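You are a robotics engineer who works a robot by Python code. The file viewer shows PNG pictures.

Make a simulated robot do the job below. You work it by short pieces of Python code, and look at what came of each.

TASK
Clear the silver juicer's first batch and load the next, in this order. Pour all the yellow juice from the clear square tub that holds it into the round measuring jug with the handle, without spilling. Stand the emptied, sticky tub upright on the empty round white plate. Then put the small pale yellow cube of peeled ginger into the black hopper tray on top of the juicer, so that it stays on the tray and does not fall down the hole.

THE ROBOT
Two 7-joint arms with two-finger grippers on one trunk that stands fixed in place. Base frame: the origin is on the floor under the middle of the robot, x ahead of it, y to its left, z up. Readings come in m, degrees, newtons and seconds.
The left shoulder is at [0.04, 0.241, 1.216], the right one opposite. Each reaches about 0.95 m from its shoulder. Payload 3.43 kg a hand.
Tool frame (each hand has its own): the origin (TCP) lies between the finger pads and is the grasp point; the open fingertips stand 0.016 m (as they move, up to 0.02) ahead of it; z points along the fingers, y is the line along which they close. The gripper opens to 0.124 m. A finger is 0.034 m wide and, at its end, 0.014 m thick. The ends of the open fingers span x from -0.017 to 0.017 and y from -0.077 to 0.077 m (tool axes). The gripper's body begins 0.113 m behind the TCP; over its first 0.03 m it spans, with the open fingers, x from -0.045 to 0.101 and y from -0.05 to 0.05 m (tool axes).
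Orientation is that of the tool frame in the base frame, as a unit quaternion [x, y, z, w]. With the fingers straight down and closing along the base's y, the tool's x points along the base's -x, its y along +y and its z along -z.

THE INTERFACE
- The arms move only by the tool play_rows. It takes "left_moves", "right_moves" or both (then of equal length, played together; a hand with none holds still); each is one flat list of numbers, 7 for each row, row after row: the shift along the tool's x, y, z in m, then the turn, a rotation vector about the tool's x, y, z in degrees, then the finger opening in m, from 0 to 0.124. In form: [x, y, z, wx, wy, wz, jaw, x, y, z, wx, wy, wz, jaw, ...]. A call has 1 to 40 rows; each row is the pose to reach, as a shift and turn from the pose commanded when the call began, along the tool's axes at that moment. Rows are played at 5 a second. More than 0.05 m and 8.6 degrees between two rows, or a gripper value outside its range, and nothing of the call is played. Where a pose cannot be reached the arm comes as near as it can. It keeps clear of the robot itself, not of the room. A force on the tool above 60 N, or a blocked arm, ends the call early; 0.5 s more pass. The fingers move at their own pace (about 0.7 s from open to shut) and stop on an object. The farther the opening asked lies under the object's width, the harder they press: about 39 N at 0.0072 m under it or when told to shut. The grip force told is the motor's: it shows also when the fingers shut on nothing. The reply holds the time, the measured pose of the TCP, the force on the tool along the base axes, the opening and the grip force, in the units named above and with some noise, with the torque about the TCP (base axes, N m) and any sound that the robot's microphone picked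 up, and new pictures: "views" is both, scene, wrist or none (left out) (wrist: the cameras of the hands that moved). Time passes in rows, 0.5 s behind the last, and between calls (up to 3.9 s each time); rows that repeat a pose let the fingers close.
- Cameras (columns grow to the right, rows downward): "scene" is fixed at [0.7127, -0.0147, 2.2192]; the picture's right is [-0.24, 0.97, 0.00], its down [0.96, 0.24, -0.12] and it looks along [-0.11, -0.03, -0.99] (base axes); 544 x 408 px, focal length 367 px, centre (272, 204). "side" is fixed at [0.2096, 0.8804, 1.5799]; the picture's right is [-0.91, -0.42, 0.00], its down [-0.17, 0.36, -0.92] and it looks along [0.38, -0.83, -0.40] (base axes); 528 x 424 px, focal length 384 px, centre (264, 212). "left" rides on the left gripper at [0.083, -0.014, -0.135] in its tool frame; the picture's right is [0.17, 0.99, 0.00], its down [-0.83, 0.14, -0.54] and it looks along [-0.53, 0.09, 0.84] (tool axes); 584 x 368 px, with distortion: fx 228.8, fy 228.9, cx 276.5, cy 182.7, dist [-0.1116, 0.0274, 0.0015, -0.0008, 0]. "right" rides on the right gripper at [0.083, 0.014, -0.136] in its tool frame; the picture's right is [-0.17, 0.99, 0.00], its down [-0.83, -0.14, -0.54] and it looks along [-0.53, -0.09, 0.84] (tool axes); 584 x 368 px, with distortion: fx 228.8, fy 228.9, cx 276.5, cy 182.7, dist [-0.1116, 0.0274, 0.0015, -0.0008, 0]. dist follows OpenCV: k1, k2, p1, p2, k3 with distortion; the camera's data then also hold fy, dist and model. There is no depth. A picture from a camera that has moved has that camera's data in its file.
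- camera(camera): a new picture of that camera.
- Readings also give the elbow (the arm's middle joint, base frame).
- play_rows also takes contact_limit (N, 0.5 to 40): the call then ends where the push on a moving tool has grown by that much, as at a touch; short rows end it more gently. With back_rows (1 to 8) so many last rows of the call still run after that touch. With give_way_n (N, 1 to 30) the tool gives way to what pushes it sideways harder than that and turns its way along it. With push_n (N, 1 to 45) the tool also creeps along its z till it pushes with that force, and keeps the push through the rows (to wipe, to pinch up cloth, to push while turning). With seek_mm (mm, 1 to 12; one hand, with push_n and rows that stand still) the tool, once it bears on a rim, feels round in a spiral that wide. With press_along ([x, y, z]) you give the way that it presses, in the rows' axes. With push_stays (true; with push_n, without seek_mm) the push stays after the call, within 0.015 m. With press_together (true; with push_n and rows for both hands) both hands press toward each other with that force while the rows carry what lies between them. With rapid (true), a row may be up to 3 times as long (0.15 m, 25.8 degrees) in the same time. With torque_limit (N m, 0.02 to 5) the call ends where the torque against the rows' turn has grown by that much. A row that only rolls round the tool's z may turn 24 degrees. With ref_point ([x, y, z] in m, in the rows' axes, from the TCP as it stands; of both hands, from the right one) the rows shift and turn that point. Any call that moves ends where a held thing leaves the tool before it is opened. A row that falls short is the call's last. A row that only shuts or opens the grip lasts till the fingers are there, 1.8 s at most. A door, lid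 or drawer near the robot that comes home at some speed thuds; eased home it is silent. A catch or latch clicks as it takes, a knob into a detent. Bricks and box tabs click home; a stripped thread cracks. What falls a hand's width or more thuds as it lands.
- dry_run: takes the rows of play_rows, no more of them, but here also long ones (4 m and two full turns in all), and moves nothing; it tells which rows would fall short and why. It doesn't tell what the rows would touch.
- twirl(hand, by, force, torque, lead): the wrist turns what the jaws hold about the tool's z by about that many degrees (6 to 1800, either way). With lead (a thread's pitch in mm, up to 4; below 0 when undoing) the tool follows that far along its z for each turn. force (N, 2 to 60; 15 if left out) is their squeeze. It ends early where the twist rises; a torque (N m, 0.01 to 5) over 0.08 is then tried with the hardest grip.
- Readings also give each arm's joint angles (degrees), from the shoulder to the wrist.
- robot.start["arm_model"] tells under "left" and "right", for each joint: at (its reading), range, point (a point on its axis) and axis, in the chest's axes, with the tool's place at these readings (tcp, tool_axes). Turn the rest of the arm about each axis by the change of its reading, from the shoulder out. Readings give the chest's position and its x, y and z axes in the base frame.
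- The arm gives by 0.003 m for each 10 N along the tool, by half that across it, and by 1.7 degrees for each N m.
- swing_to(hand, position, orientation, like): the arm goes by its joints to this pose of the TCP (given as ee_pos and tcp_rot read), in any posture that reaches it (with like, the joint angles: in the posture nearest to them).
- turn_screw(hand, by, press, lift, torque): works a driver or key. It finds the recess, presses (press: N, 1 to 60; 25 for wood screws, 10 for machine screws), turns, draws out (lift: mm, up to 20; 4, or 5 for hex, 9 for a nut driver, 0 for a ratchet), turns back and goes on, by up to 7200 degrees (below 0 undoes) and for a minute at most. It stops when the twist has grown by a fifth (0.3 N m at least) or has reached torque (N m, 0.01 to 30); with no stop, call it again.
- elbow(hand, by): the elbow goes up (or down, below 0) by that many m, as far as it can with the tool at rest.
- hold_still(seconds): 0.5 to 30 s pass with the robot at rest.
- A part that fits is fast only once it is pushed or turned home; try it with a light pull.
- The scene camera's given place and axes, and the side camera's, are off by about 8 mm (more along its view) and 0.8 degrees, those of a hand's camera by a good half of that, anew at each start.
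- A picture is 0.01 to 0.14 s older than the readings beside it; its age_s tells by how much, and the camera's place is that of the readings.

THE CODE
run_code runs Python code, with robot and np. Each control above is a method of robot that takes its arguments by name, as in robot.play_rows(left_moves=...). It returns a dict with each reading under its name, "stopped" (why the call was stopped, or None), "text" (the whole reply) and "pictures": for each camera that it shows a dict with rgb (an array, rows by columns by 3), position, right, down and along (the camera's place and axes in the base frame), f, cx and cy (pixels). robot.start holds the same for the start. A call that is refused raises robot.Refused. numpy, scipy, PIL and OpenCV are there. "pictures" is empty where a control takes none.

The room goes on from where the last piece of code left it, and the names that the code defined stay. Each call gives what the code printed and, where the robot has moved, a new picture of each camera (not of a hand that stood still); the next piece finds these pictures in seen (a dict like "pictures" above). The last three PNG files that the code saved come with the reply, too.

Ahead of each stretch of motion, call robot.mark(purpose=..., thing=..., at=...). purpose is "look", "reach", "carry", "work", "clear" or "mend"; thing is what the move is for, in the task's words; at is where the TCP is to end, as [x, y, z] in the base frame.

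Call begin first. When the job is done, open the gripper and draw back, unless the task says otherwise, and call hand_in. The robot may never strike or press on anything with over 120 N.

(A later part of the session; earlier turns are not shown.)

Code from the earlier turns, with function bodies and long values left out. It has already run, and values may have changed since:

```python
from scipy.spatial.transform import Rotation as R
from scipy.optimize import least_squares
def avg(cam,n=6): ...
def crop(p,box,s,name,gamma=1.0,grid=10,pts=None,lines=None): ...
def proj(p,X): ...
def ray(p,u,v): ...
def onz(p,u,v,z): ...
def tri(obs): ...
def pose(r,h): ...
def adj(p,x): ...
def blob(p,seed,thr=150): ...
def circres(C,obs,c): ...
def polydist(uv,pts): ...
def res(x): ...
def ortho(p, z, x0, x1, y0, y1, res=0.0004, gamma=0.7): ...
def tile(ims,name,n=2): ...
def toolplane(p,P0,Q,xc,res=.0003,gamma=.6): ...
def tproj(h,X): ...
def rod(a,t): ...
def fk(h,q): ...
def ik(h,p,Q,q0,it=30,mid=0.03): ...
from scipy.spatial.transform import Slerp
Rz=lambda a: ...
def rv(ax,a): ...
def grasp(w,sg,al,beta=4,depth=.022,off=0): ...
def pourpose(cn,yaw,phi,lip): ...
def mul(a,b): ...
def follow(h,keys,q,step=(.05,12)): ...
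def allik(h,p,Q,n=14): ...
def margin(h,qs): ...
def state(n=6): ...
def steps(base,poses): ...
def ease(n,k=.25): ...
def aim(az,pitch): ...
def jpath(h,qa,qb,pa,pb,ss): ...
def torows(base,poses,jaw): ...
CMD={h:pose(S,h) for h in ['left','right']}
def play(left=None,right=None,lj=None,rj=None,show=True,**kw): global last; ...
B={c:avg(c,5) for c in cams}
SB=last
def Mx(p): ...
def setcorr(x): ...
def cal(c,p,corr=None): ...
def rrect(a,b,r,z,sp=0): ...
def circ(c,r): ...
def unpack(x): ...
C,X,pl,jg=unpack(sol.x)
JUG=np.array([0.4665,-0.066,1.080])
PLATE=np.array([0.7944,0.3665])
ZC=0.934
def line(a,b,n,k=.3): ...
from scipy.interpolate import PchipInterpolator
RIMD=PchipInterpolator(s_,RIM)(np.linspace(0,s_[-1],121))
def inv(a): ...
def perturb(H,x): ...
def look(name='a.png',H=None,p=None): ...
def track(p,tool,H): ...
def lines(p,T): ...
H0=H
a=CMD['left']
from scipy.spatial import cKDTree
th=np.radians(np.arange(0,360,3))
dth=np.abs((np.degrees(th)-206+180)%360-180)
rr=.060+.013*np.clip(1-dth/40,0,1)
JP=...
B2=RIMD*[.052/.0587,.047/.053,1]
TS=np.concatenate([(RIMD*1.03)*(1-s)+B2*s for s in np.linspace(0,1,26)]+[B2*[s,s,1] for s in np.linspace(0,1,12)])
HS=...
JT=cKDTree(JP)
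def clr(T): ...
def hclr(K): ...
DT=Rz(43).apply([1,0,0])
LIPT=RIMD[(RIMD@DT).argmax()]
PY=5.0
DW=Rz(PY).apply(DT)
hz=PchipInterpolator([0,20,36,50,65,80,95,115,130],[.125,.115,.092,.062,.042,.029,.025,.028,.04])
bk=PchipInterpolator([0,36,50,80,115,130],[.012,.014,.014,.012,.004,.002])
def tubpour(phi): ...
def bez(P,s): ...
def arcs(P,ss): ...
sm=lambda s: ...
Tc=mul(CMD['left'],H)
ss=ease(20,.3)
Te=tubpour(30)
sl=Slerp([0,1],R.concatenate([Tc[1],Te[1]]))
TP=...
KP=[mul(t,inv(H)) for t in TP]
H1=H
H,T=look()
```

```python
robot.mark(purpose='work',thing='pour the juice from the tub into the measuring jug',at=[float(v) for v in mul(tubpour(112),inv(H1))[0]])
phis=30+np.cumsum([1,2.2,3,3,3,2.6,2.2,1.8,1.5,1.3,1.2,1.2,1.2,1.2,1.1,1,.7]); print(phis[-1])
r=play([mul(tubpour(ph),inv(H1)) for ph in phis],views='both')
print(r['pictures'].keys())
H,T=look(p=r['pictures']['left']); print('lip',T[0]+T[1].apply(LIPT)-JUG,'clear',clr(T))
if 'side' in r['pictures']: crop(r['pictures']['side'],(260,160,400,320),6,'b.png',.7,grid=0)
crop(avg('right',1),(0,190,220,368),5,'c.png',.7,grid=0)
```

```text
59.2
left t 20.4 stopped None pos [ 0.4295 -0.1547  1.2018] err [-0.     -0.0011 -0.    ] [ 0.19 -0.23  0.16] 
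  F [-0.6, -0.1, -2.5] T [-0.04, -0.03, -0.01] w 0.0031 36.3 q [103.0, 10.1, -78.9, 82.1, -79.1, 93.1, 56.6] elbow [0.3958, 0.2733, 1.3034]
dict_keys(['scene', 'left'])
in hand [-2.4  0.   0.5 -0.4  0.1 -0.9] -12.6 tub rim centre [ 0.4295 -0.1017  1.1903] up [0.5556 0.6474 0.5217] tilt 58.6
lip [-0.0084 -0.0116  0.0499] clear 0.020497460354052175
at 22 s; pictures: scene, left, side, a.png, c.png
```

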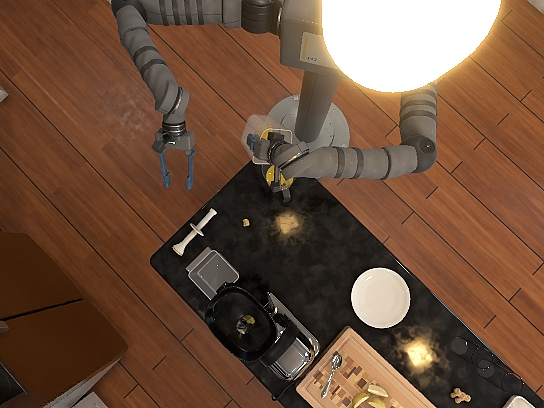

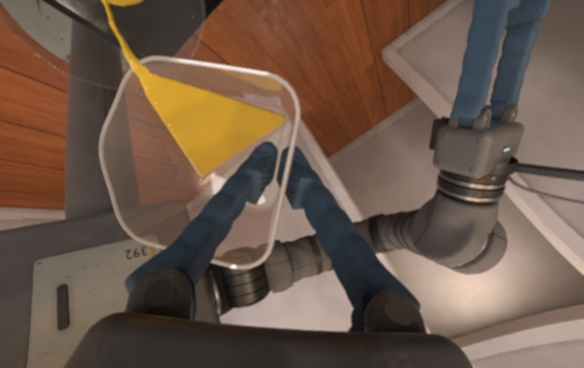

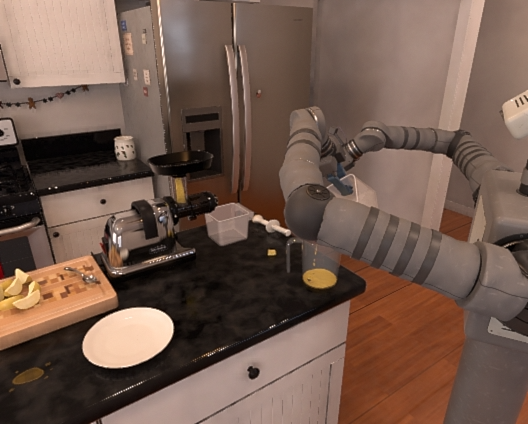

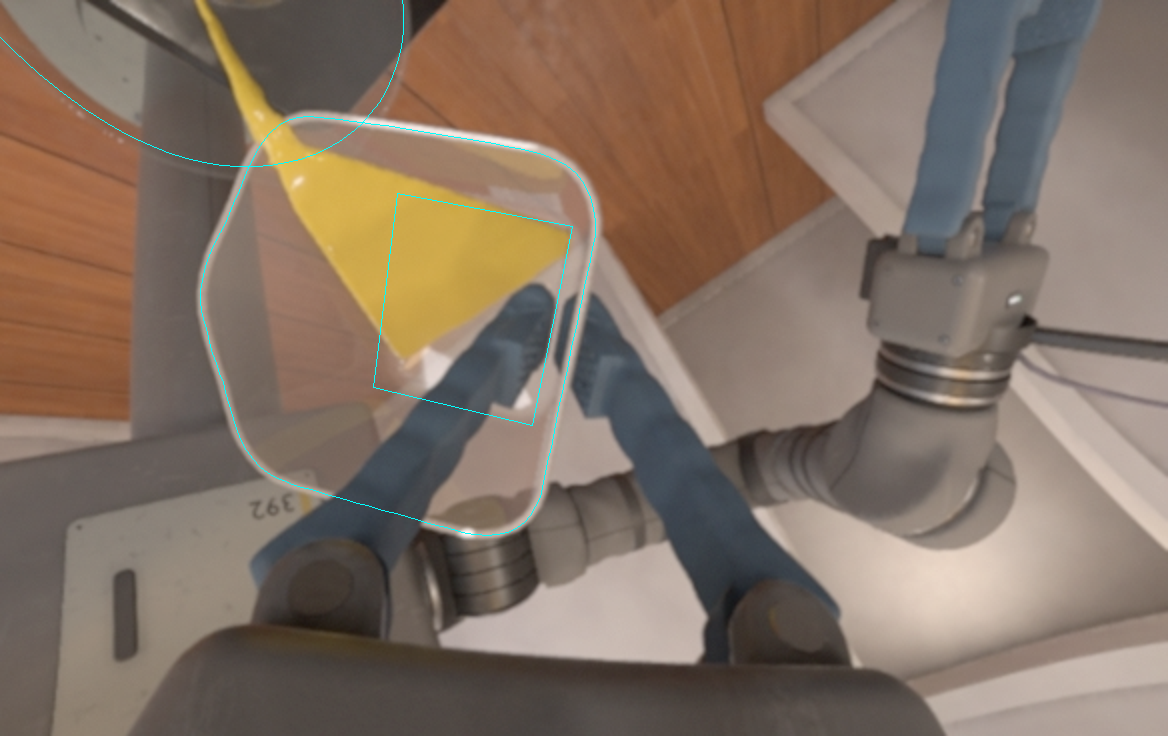

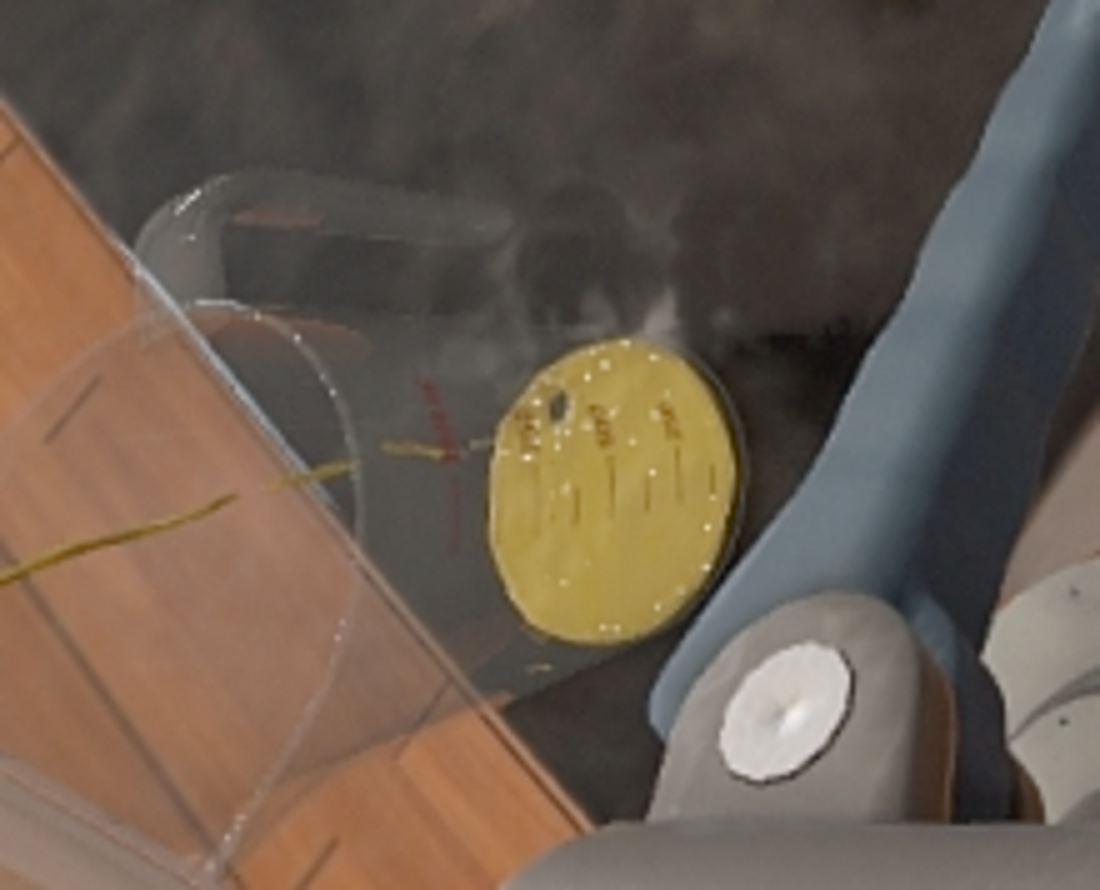

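```python
p=cal('side',B['side']); K=pose(SB,'left')
pts=np.array([[x,-.014,z] for x in (.083,.10,.12,.14) for z in (-.115,-.135,-.155,-.175)])
crop(p,(235,150,325,270),8,'a.png',.7,pts=proj(p,K[0]+K[1].apply(pts)),grid=0)
HS=np.r_[HS,[[x,y,z] for x in np.linspace(.08,.125,6) for y in (-.04,-.014,.012) for z in np.linspace(-.125,-.19,6)]]
for ph in (80,95,100,105,110): print(ph,hclr(mul(tubpour(ph),inv(H1))))
print(robot.dry_run(left_moves=torows(CMD['left'],[mul(tubpour(ph),inv(H1)) for ph in range(62,112,4)],0))['text'])
```

```text
80 0.09886243935647991
95 0.06592203027264118
100 0.0566651986031681
105 0.04803950271909969
110 0.04001319168301985
every row is in reach
at 26 s; pictures: scene, side, a.png
```

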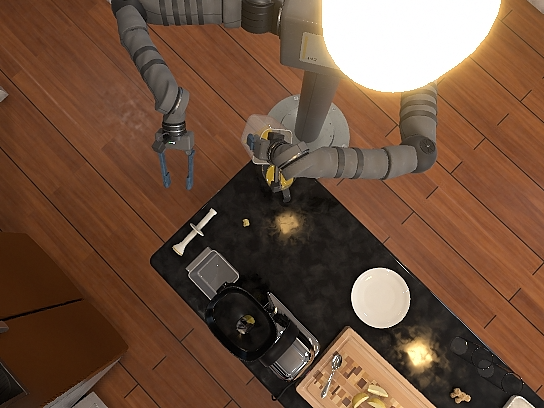

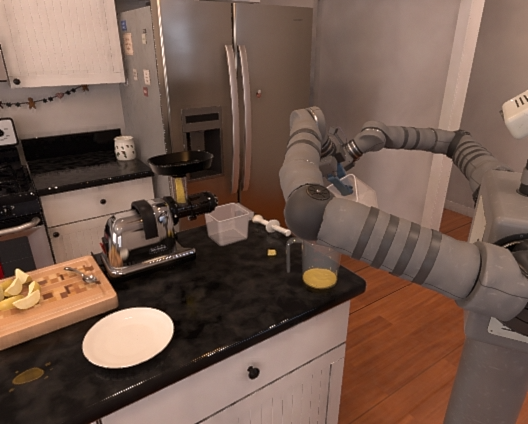

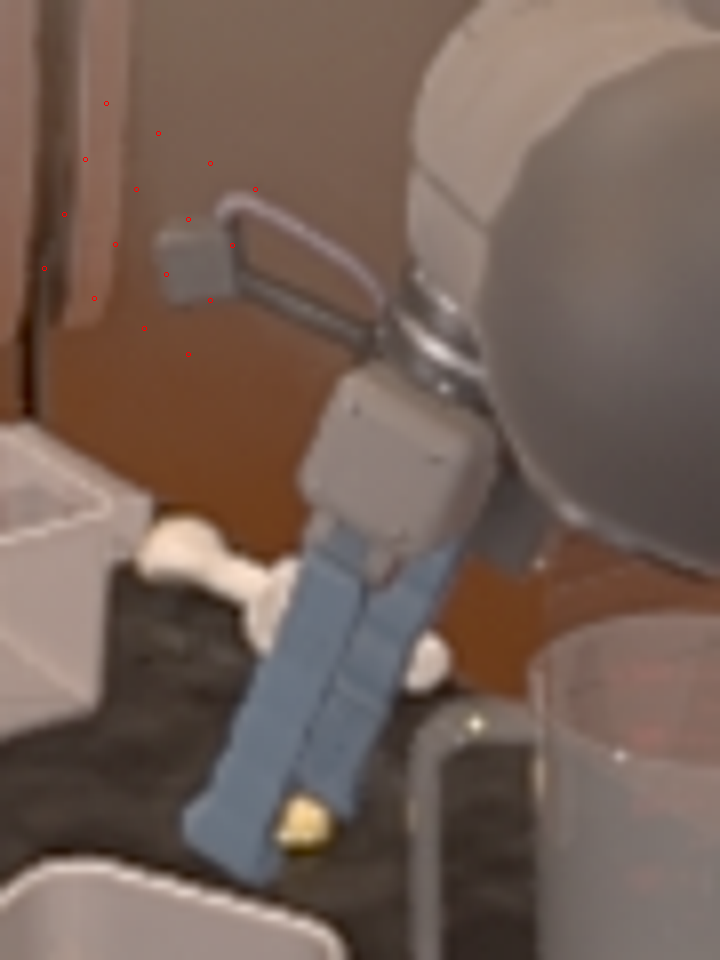

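```python
phis=59.2+np.cumsum([.7,1.1,1.2,1.3,1.3,1.4,1.4,1.5,1.6,1.7,1.8,2,2.2,2.4,2.7,3,3.2,3.4,3.4,3.4,3.2,2.6,1.8,.8]); print(phis[-1])
phis=np.r_[phis,[phis[-1]]*5]
r=play([mul(tubpour(ph),inv(H1)) for ph in phis],views='wrist')
H,T=look(p=r['pictures']['left']); print('lip',T[0]+T[1].apply(LIPT)-JUG,'clear',clr(T))
crop(avg('right',1),(0,190,220,368),5,'c.png',.7,grid=0)
```

```text
108.3
left t 36.3 stopped None pos [ 0.4889 -0.087   1.2129] err [-0.0008 -0.0002  0.001 ] [ 0.02 -0.06  0.2 ] 
  F [-1.3, 0.5, -1.9] T [-0.03, -0.07, 0.0] w 0.0028 35.3 q [75.9, 17.8, -62.9, 70.9, -55.8, 95.7, 36.6] elbow [0.39, 0.3281, 1.1429]
in hand [ 1.3 -0.1  0.8 -1.1  0.5 -1.2] -8.9 tub rim centre [ 0.4771 -0.0515  1.1778] up [ 0.6647  0.6982 -0.2659] tilt 105.4
lip [ 0.0011 -0.0025  0.0294] clear 0.04662221698778311
at 36 s; pictures: scene, left, side, a.png, c.png
```

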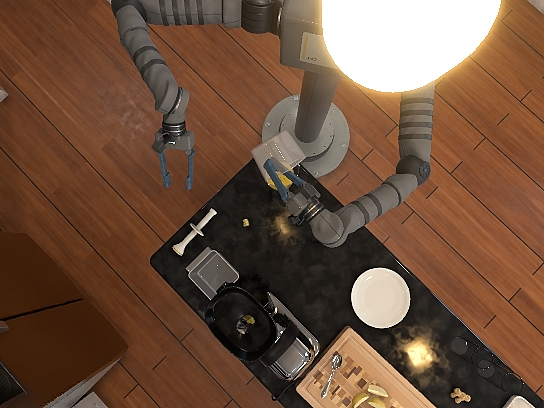

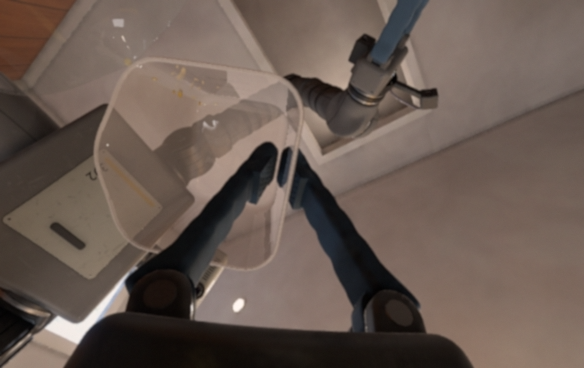

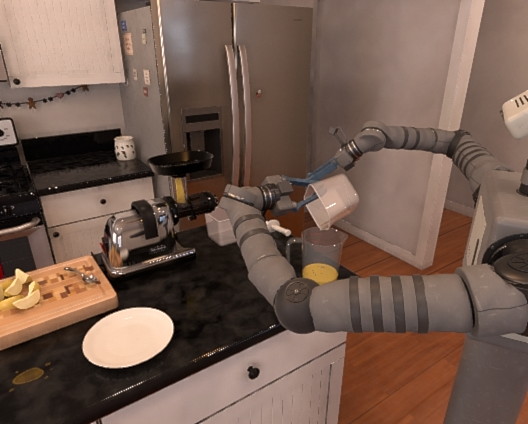

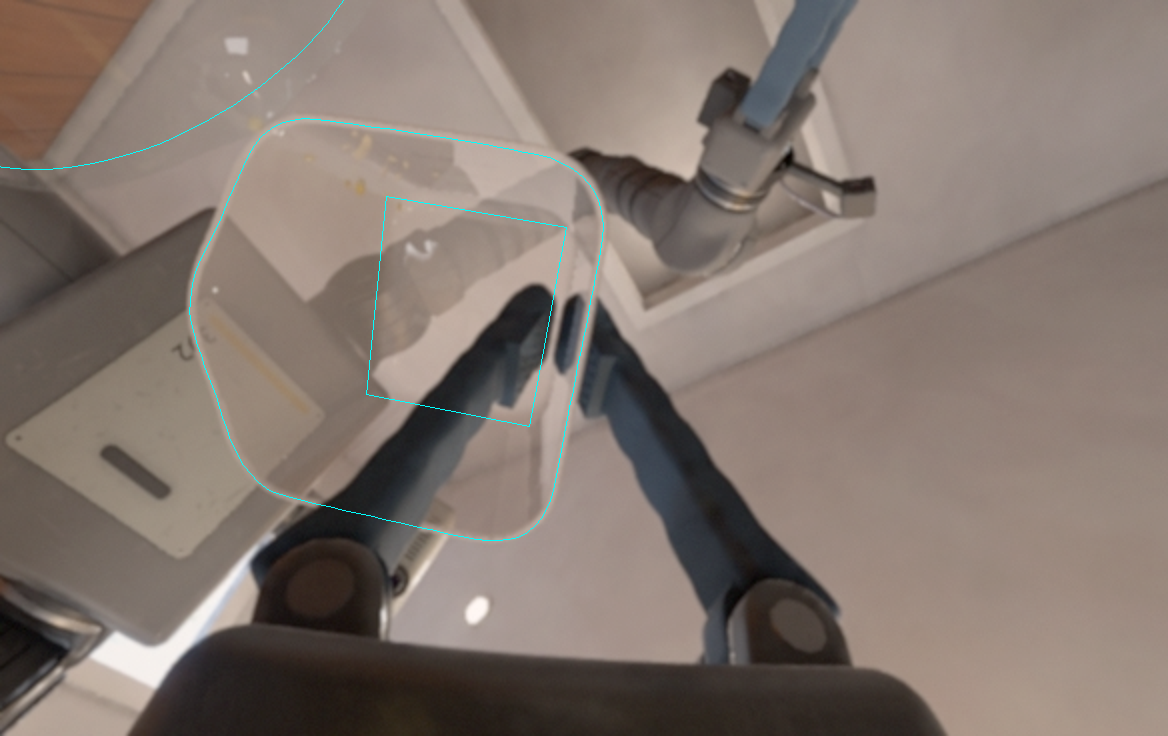

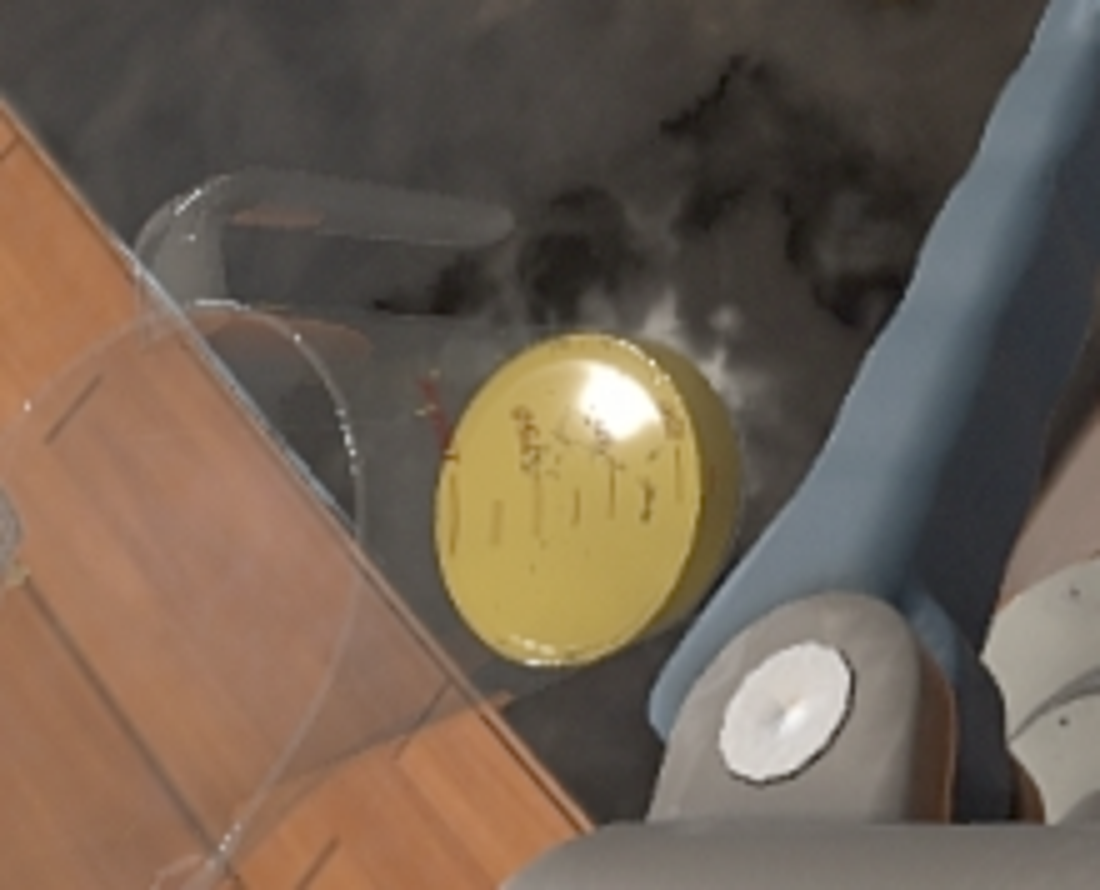

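```python
He=perturb(H0,[.3,0,.6,-.5,.3,-.8])
Tc=mul(CMD['left'],He); YP=-15; Te=(np.r_[PLATE,.941+.099+.03],Rz(YP))
n=27; u=np.arange(1,n+1)/n; sl=Slerp([0,1],R.concatenate([Tc[1],Te[1]]))
sr=np.r_[ease(20,.25),np.ones(n-20)]; sp=sm(u)**1.35
TP=[(p,sl(min(s,1))) for p,s in zip(arcs([Tc[0],Tc[0]+[-.04,-.04,.09],Te[0]+[-.04,-.05,.17],Te[0]],sp),sr)]
KP=[mul(t,inv(He)) for t in TP]
print(np.array([clr(t) for t in TP]).round(3),min(hclr(k) for k in KP),steps(CMD['left'],KP))
for t in TP[:14]: print((t[0]+t[1].apply(LIPT)-JUG).round(3),np.degrees(np.arccos(t[1].apply([0,0,1])[2])).round())
d=robot.dry_run(left_moves=torows(CMD['left'],KP+[(KP[-1][0]-[0,0,.04],KP[-1][1])],0))['text']; print(d)
st=steps(CMD['left'],KP)
if min(clr(t) for t in TP)>.018 and 'every row' in d and st[0]<.05 and st[1]<8.5:
    robot.mark(purpose='carry',thing='emptied tub to the white plate',at=[float(v) for v in KP[-1][0]-[0,0,.03]])
    r=play(KP); H,T=look()
```

```text
[0.044 0.044 0.045 0.045 0.047 0.047 0.055 0.058 0.047 0.038 0.054 0.063 0.078 0.097 0.124 0.156 0.192 0.229 0.265 0.295 0.32  0.34  0.356 0.367
 0.374 0.378 0.379] 0.04509475953541204 (np.float64(0.04008317689929837), np.float64(6.5474528275868105))
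[0.    0.    0.027] 105.0
[0.002 0.002 0.028] 102.0
[0.005 0.004 0.031] 98.0
[0.009 0.008 0.037] 92.0
[0.017 0.015 0.047] 86.0
[0.028 0.027 0.058] 79.0
[0.043 0.044 0.067] 73.0
[0.061 0.064 0.075] 66.0
[0.081 0.086 0.083] 60.0
[0.102 0.111 0.089] 53.0
[0.125 0.138 0.095] 47.0
[0.149 0.165 0.101] 40.0
[0.174 0.194 0.105] 34.0
[0.199 0.224 0.108] 27.0
every row is in reach
left t 42.3 stopped None pos [0.7852 0.3208 1.043 ] err [0.0004 0.0001 0.0008] [-0.01  0.12 -0.  ] 
  F [0.4, -0.5, -1.0] T [-0.03, 0.0, 0.03] w 0.0028 35.2 q [99.6, 27.8, -102.3, 46.7, -111.8, 85.2, -19.8] elbow [0.372, 0.3852, 1.2675]
in hand [-0.6 -2.5 -3.7  4.3 -0.2 -2.5] -9.7 tub rim centre [0.7984 0.3654 1.0709] up [0.0413 0.0334 0.9986] tilt 3.0
at 42 s; pictures: scene, left, side, a.png
```

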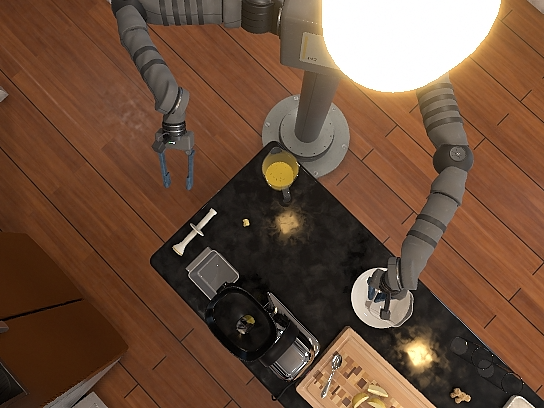

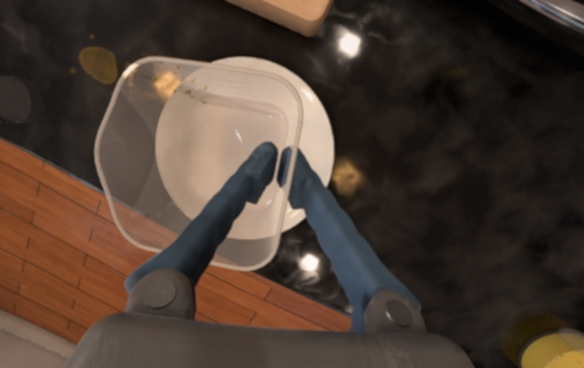

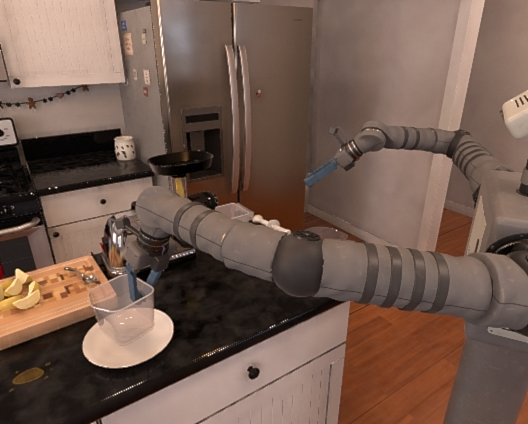

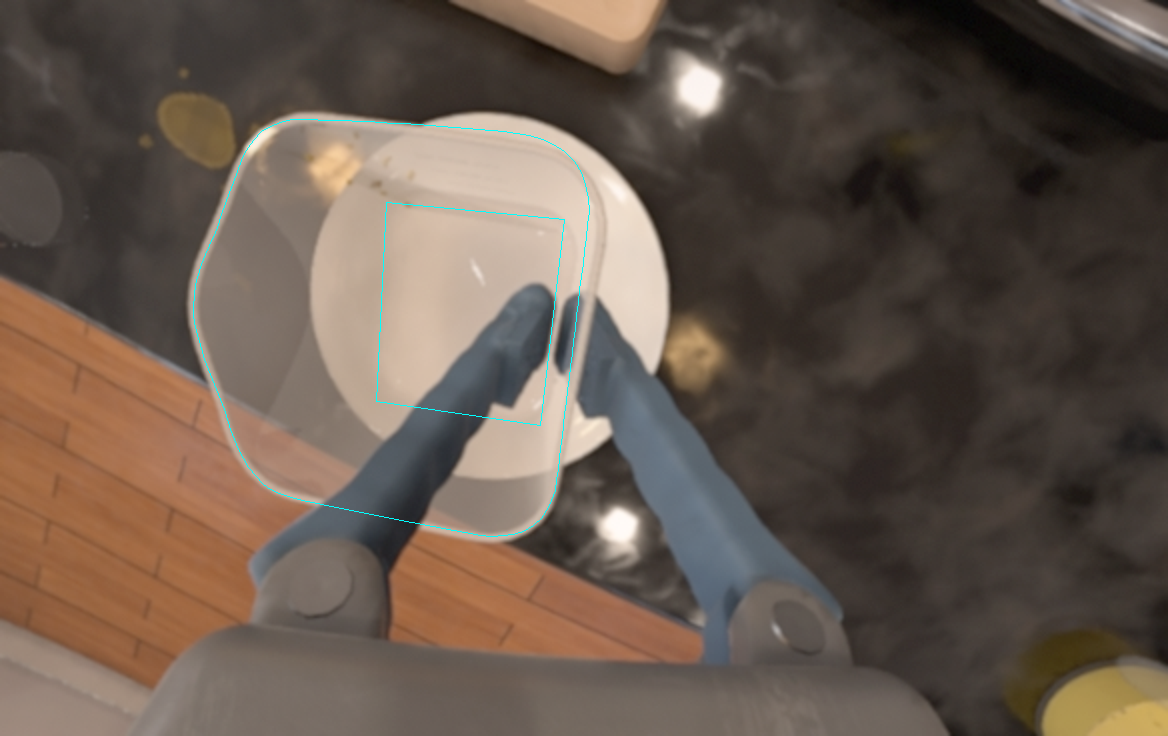

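```python
p=cal('left',seen['left']); Tn=mul(pose(last,'left'),He)
crop(p,(60,20,380,300),3,'b.png',.8,grid=0,lines=[lines(p,Tn)[0],proj(p,circ(pl[:3],pl[3]))])
e=np.array([onz(p,u/2,v/2,pl[2]) for u,v in [(668,300),(311,285),(490,112),(495,477),(620,175),(350,405)]])
s=least_squares(lambda c:np.linalg.norm(e[:,:2]-c[:2],axis=1)-c[2],[.79,.36,.1]); print('plate',s.x)
assert np.linalg.norm(s.x[:2]-PLATE)<.006
a=CMD['left']; dxy=(s.x[:2]-PLATE)*.7
r=play([(a[0]+np.r_[dxy*min(1,d/.02),-d],a[1]) for d in (.005,.01,.015,.02,.024,.027,.029,.031,.033,.035,.037,.039)],contact_limit=3); print(r['text'][:300])
print('bottom z',mul(pose(r,'left'),He)[0][2]-.099)
crop(avg('side',3),(60,240,200,380),6,'a.png',1,grid=0)
```

```text
plate [0.7939 0.3642 0.1002]
left t 45.0 stopped stopped in row 11 (left hand): the force on the tool changed by as much as was asked; the commanded pose now lies on the row's line, as far along as the tool got pos [0.7849 0.3179 1.0106] err [ 0.0005 -0.0011  0.0074] [-0.02 -0.12 -0.14] 
  F [0.4, -0.2, 0.7] T [-0.05, -0.05, 0.01] w 0.0028 35.2 q [96.9, 28.4, -102.0, 48.2, -112.3, 82.0, -17.1] elbow [0.3751, 0.3879, 1.2501]
t: 45.0
left_ee_pos: [0.7849, 0.3179, 1.0106]
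left_tcp_rot: [0.976, -0.125, 0.172, -0.041]
left_wrist_force: [0.4, -0.2, 0.7]
left_ft_torque: [-0.05, -0.05, 0.01]
left_width: 0.0028
left_grip_force: 35.2
left_joint angles: [96.9, 28.4, -102.0, 48.2, -112.3, 82.0, -17.1]
left_elbow: [0.3751, 0.3879, 
bottom z 0.9393929196157107
at 45 s; pictures: scene, left, side, b.png, a.png
```

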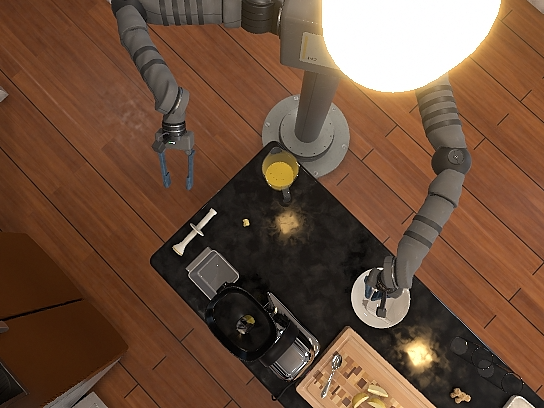

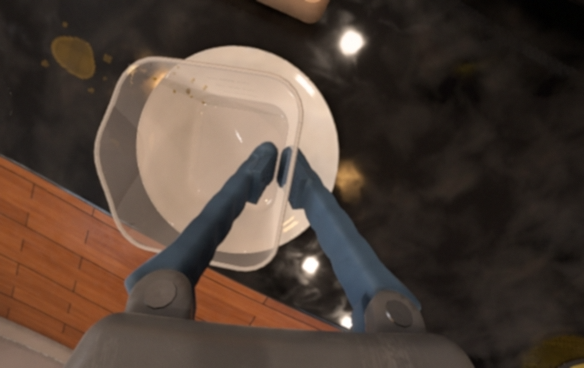

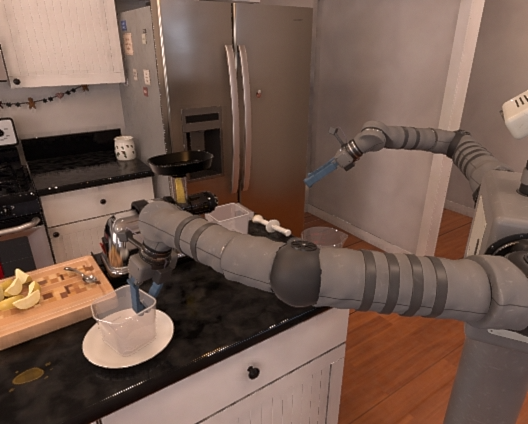

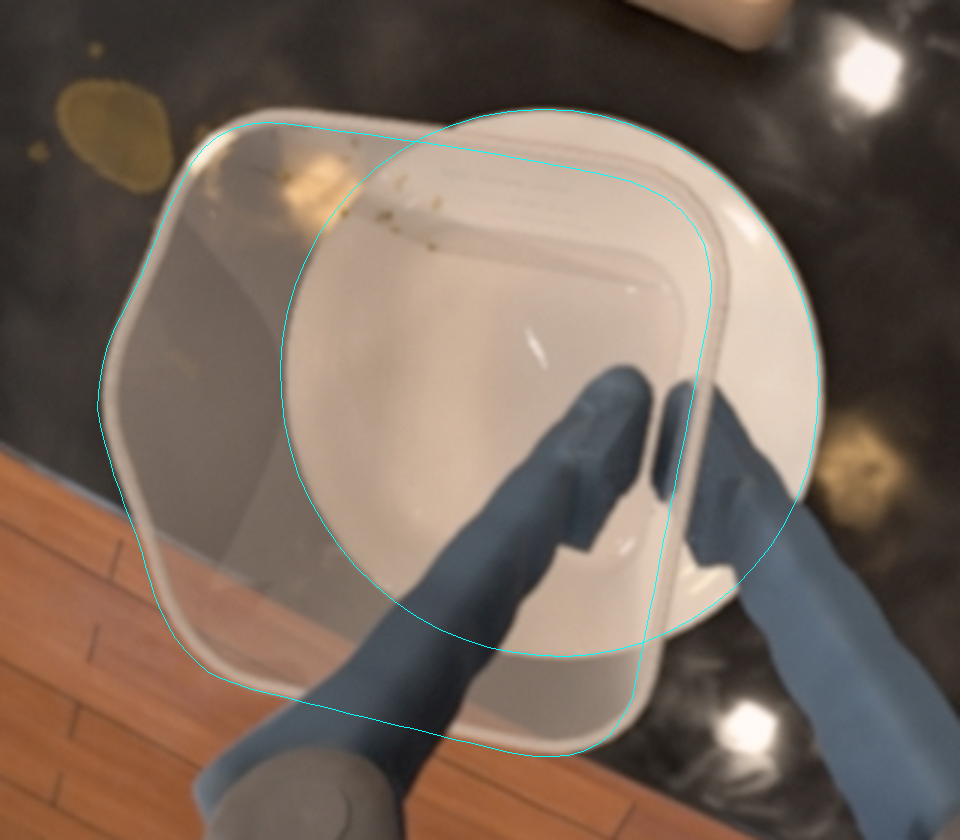

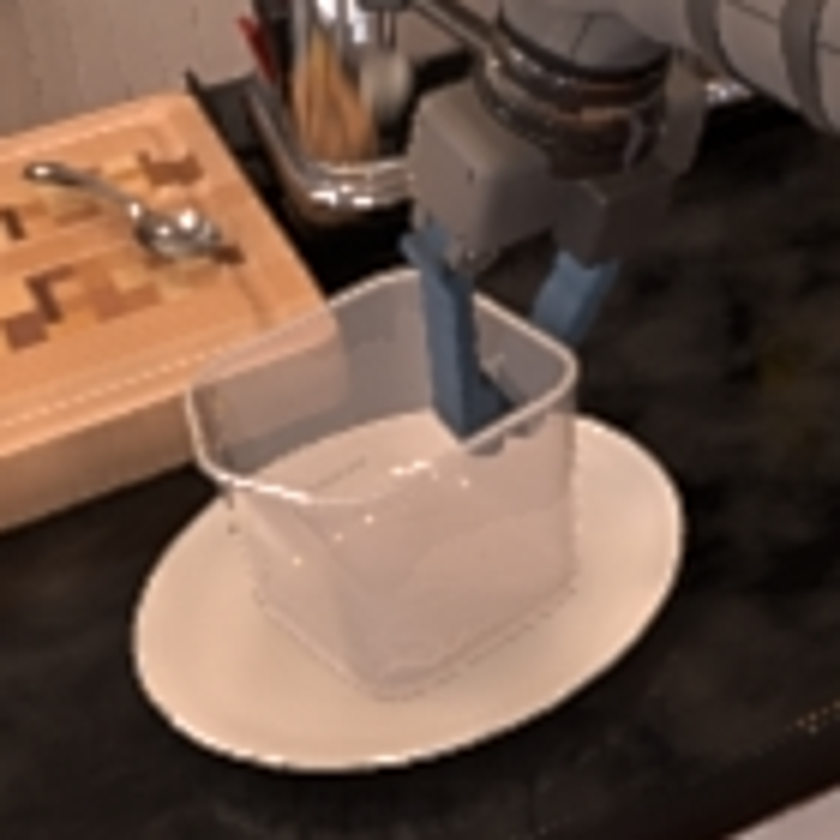

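```python
a=CMD['left']; z=a[1].apply([0,0,1]); rest=np.array([0.62,0.33,1.17])
robot.mark(purpose='clear',thing='emptied tub on the plate',at=[float(v) for v in rest])
LP=[a]*3+[(p,a[1]) for p in arcs([a[0],a[0]-z*.10,a[0]-z*.15,rest],ease(12,.35))]
r=play(LP,lj=[.02,.036,.04]+[.04]*12)
GIN=np.array([0.6543,-0.1419,0.943]); AZ=24; QG=aim(AZ,36); fw=Rz(AZ).apply([1,0,0])
gp=np.r_[GIN[:2],ZC+.0265]-fw*.004; preg=gp+[0,0,.04]-fw*.02
robot.mark(purpose='reach',thing='cube of peeled ginger',at=[float(v) for v in gp])
a=CMD['right']; ss=ease(13,.35); sl=Slerp([0,1],R.concatenate([a[1],QG]))
RP=[(p,sl(min(s,1))) for p,s in zip(arcs([a[0],preg+[0,0,.09]-fw*.045,preg],ss),ss)]
d=robot.dry_run(right_moves=torows(a,RP+[(gp,QG)],.04))['text']; print(d,steps(a,RP))
q=np.array(last['right_joint angles'])
for k in RP+[(gp,QG)]:
    q,e=ik('right',*k,q); pts=fk('right',q)[2]
    print(round(hclr(k),3),JT.query(np.r_[np.linspace(pts[3],pts[5],12),np.linspace(pts[5],k[0],10)[:5]])[0].min().round(3),q.round())
```

```text
left t 48.9 stopped None pos [0.6185 0.3299 1.1719] err [-0.0015 -0.0001  0.0019] [-0.05 -0.23  0.1 ] 
  F [-0.7, -0.2, -0.3] T [0.0, -0.03, 0.0] w 0.0399 0.1 q [120.7, 50.8, -104.9, 91.3, -116.9, 101.8, -7.0] elbow [0.2653, 0.5062, 1.3402]
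every row is in reach (np.float64(0.02719645590098796), np.float64(1.6959099597245453))
0.215 0.282 [ 112.   76.  -99.  122. -131.   69.   26.]
0.203 0.27 [ 110.   75.  -98.  122. -132.   69.   27.]
0.185 0.252 [ 108.   73.  -97.  123. -134.   69.   30.]
0.162 0.229 [ 106.   71.  -96.  125. -137.   68.   33.]
0.138 0.205 [ 103.   69.  -95.  125. -140.   67.   36.]
0.114 0.181 [ 100.   66.  -95.  126. -143.   67.   39.]
0.09 0.157 [  98.   63.  -95.  126. -146.   66.   41.]
0.067 0.133 [  95.   61.  -95.  125. -149.   65.   43.]
0.048 0.111 [  92.   58.  -95.  124. -152.   63.   45.]
0.038 0.095 [  89.   56.  -94.  122. -155.   61.   46.]
0.035 0.087 [  85.   55.  -93.  120. -157.   59.   46.]
0.036 0.085 [  83.   54.  -92.  118. -158.   57.   45.]
0.036 0.086 [  81.   54.  -91.  118. -158.   57.   44.]
0.037 0.087 [  75.   50.  -89.  112. -161.   54.   45.]
at 49 s; pictures: scene, left, side
```

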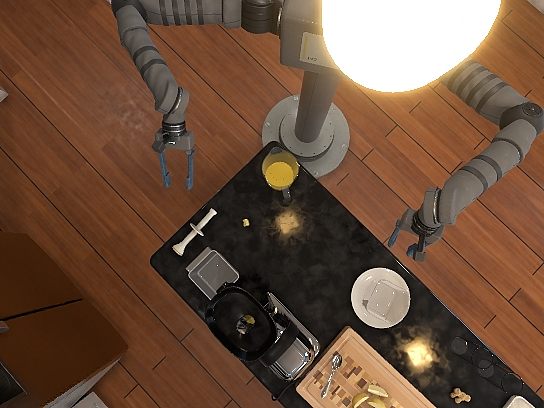

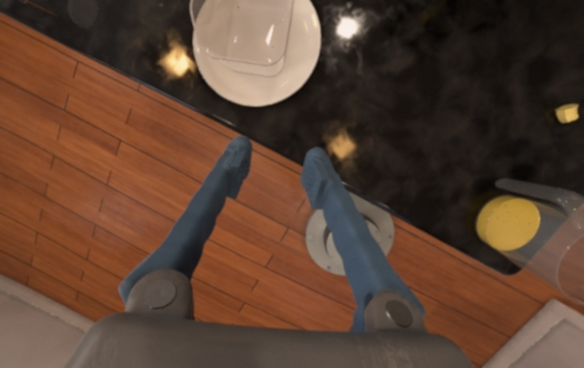

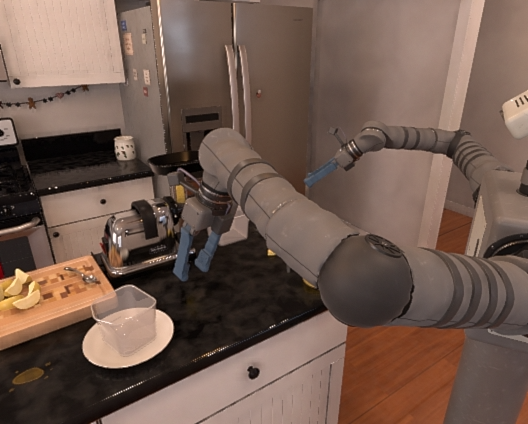

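```python
AZ=30; QG=aim(AZ,36); fw=Rz(AZ).apply([1,0,0])
gp=np.r_[GIN[:2],ZC+.0265]-fw*.004; preg=gp+[0,0,.035]-fw*.012
a=CMD['right']; ss=ease(13,.35); sl=Slerp([0,1],R.concatenate([a[1],QG]))
RP=[(p,sl(min(s,1))) for p,s in zip(arcs([a[0],preg+[0,0,.09]-fw*.025,preg],ss),ss)]
d=robot.dry_run(right_moves=torows(a,RP+[(gp,QG),(gp+[0.01,0,.12],QG),(np.array([.76,-.13,1.28]),aim(18,34)),(np.array([.885,-.1,1.28]),aim(10,33)),(np.array([.9,-.1,1.24]),aim(10,35))],.04))['text']; print(d,steps(a,RP))
q=np.array(last['right_joint angles']); m=[]
for k in RP+[(gp,QG)]:
    q,e=ik('right',*k,q); pts=fk('right',q)[2]
    m.append((hclr(k),JT.query(np.r_[np.linspace(pts[3],pts[5],12),np.linspace(pts[5],k[0],10)[:5]])[0].min()))
m=np.min(m,0); print(m,q)
if 'every row' in d and m[1]>.095:
    robot.mark(purpose='reach',thing='cube of peeled ginger',at=[float(v) for v in gp])
    r=play(right=RP,rj=np.linspace(.05,.042,13))
    R2=avg('right',5); p=cal('right',R2); S2=r
    crop(p,(200,80,360,220),7,'a.png',.8,pts=proj(p,X[:1]))
```

```text
every row is in reach (np.float64(0.02769521040457889), np.float64(2.29932770146779))
[0.0486 0.0991] [  74.7526   51.8331  -88.3859  110.2686 -152.3759   46.2292   36.8747]
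right t 52.0 stopped None pos [ 0.6415 -0.1518  0.9951] err [ 0.0011 -0.0019 -0.0004] [ 0.06  0.09 -0.04] 
  F [-0.1, -0.4, -0.9] T [0.01, -0.02, 0.01] w 0.0441 0.1 q [90.0, 53.6, -102.5, 113.5, -149.0, 42.7, 44.6] elbow [0.2825, -0.5164, 1.21]
at 52 s; pictures: scene, right, side, a.png
```

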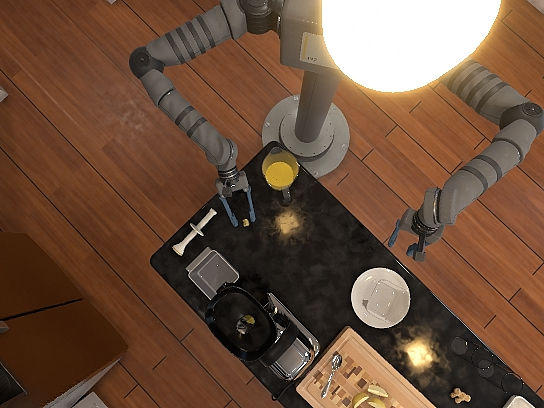

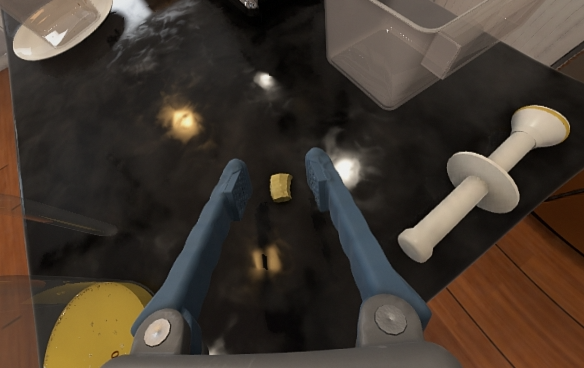

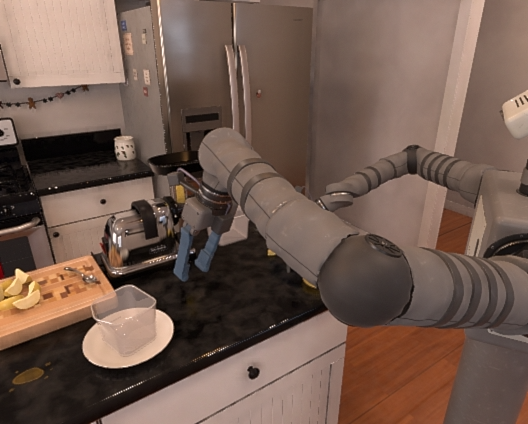

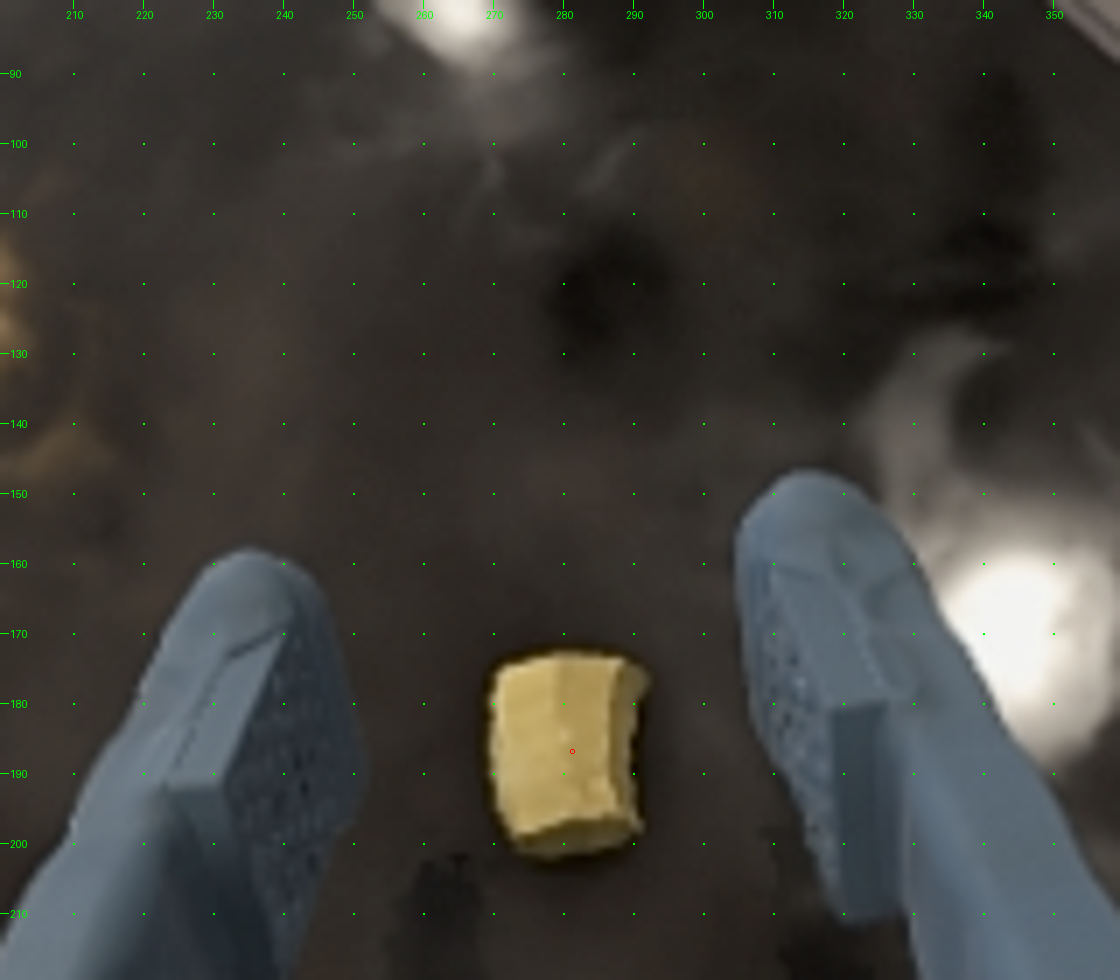

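```python
tgt=(gp+[-.0007,.0015,-.0005],QG)
r=play(right=line(CMD['right'],tgt,9,.2),rj=np.linspace(.042,.034,9),contact_limit=3)
k=CMD['right']
if r['stopped']: k=(k[0]+[0,0,.001],k[1])
r=play(right=[k]*4,rj=[.022,.012,.012,.012])
p=cal('right',avg('right',3)); crop(p,(200,110,360,250),7,'a.png',.8,pts=proj(p,X[:1]))
crop(avg('left',3),(484,70,584,170),8,'b.png',.7,grid=0)
```

```text
right t 54.6 stopped stopped in row 9 (right hand): the force on the tool changed by as much as was asked; the commanded pose now lies on the row's line, as far along as the tool got pos [ 0.6497 -0.1437  0.9625] err [-0.0004 -0.0013  0.0025] [-0.15  0.3   0.01] 
  F [-0.2, 0.1, -0.3] T [-0.03, 0.01, 0.0] w 0.0347 0.2 q [85.9, 51.2, -102.5, 110.1, -153.4, 40.6, 47.7] elbow [0.2952, -0.5072, 1.1886]
right t 56.1 stopped None pos [ 0.6502 -0.1432  0.9634] err [ 0.0005  0.0005 -0.0001] [ 0.17 -0.22  0.05] 
  F [0.2, 0.0, 1.4] T [-0.02, 0.0, -0.03] w 0.02 38.8 q [85.9, 51.2, -102.4, 110.2, -153.3, 40.7, 47.6] elbow [0.2949, -0.5061, 1.1905]
at 56 s; pictures: scene, right, side, a.png, b.png
```

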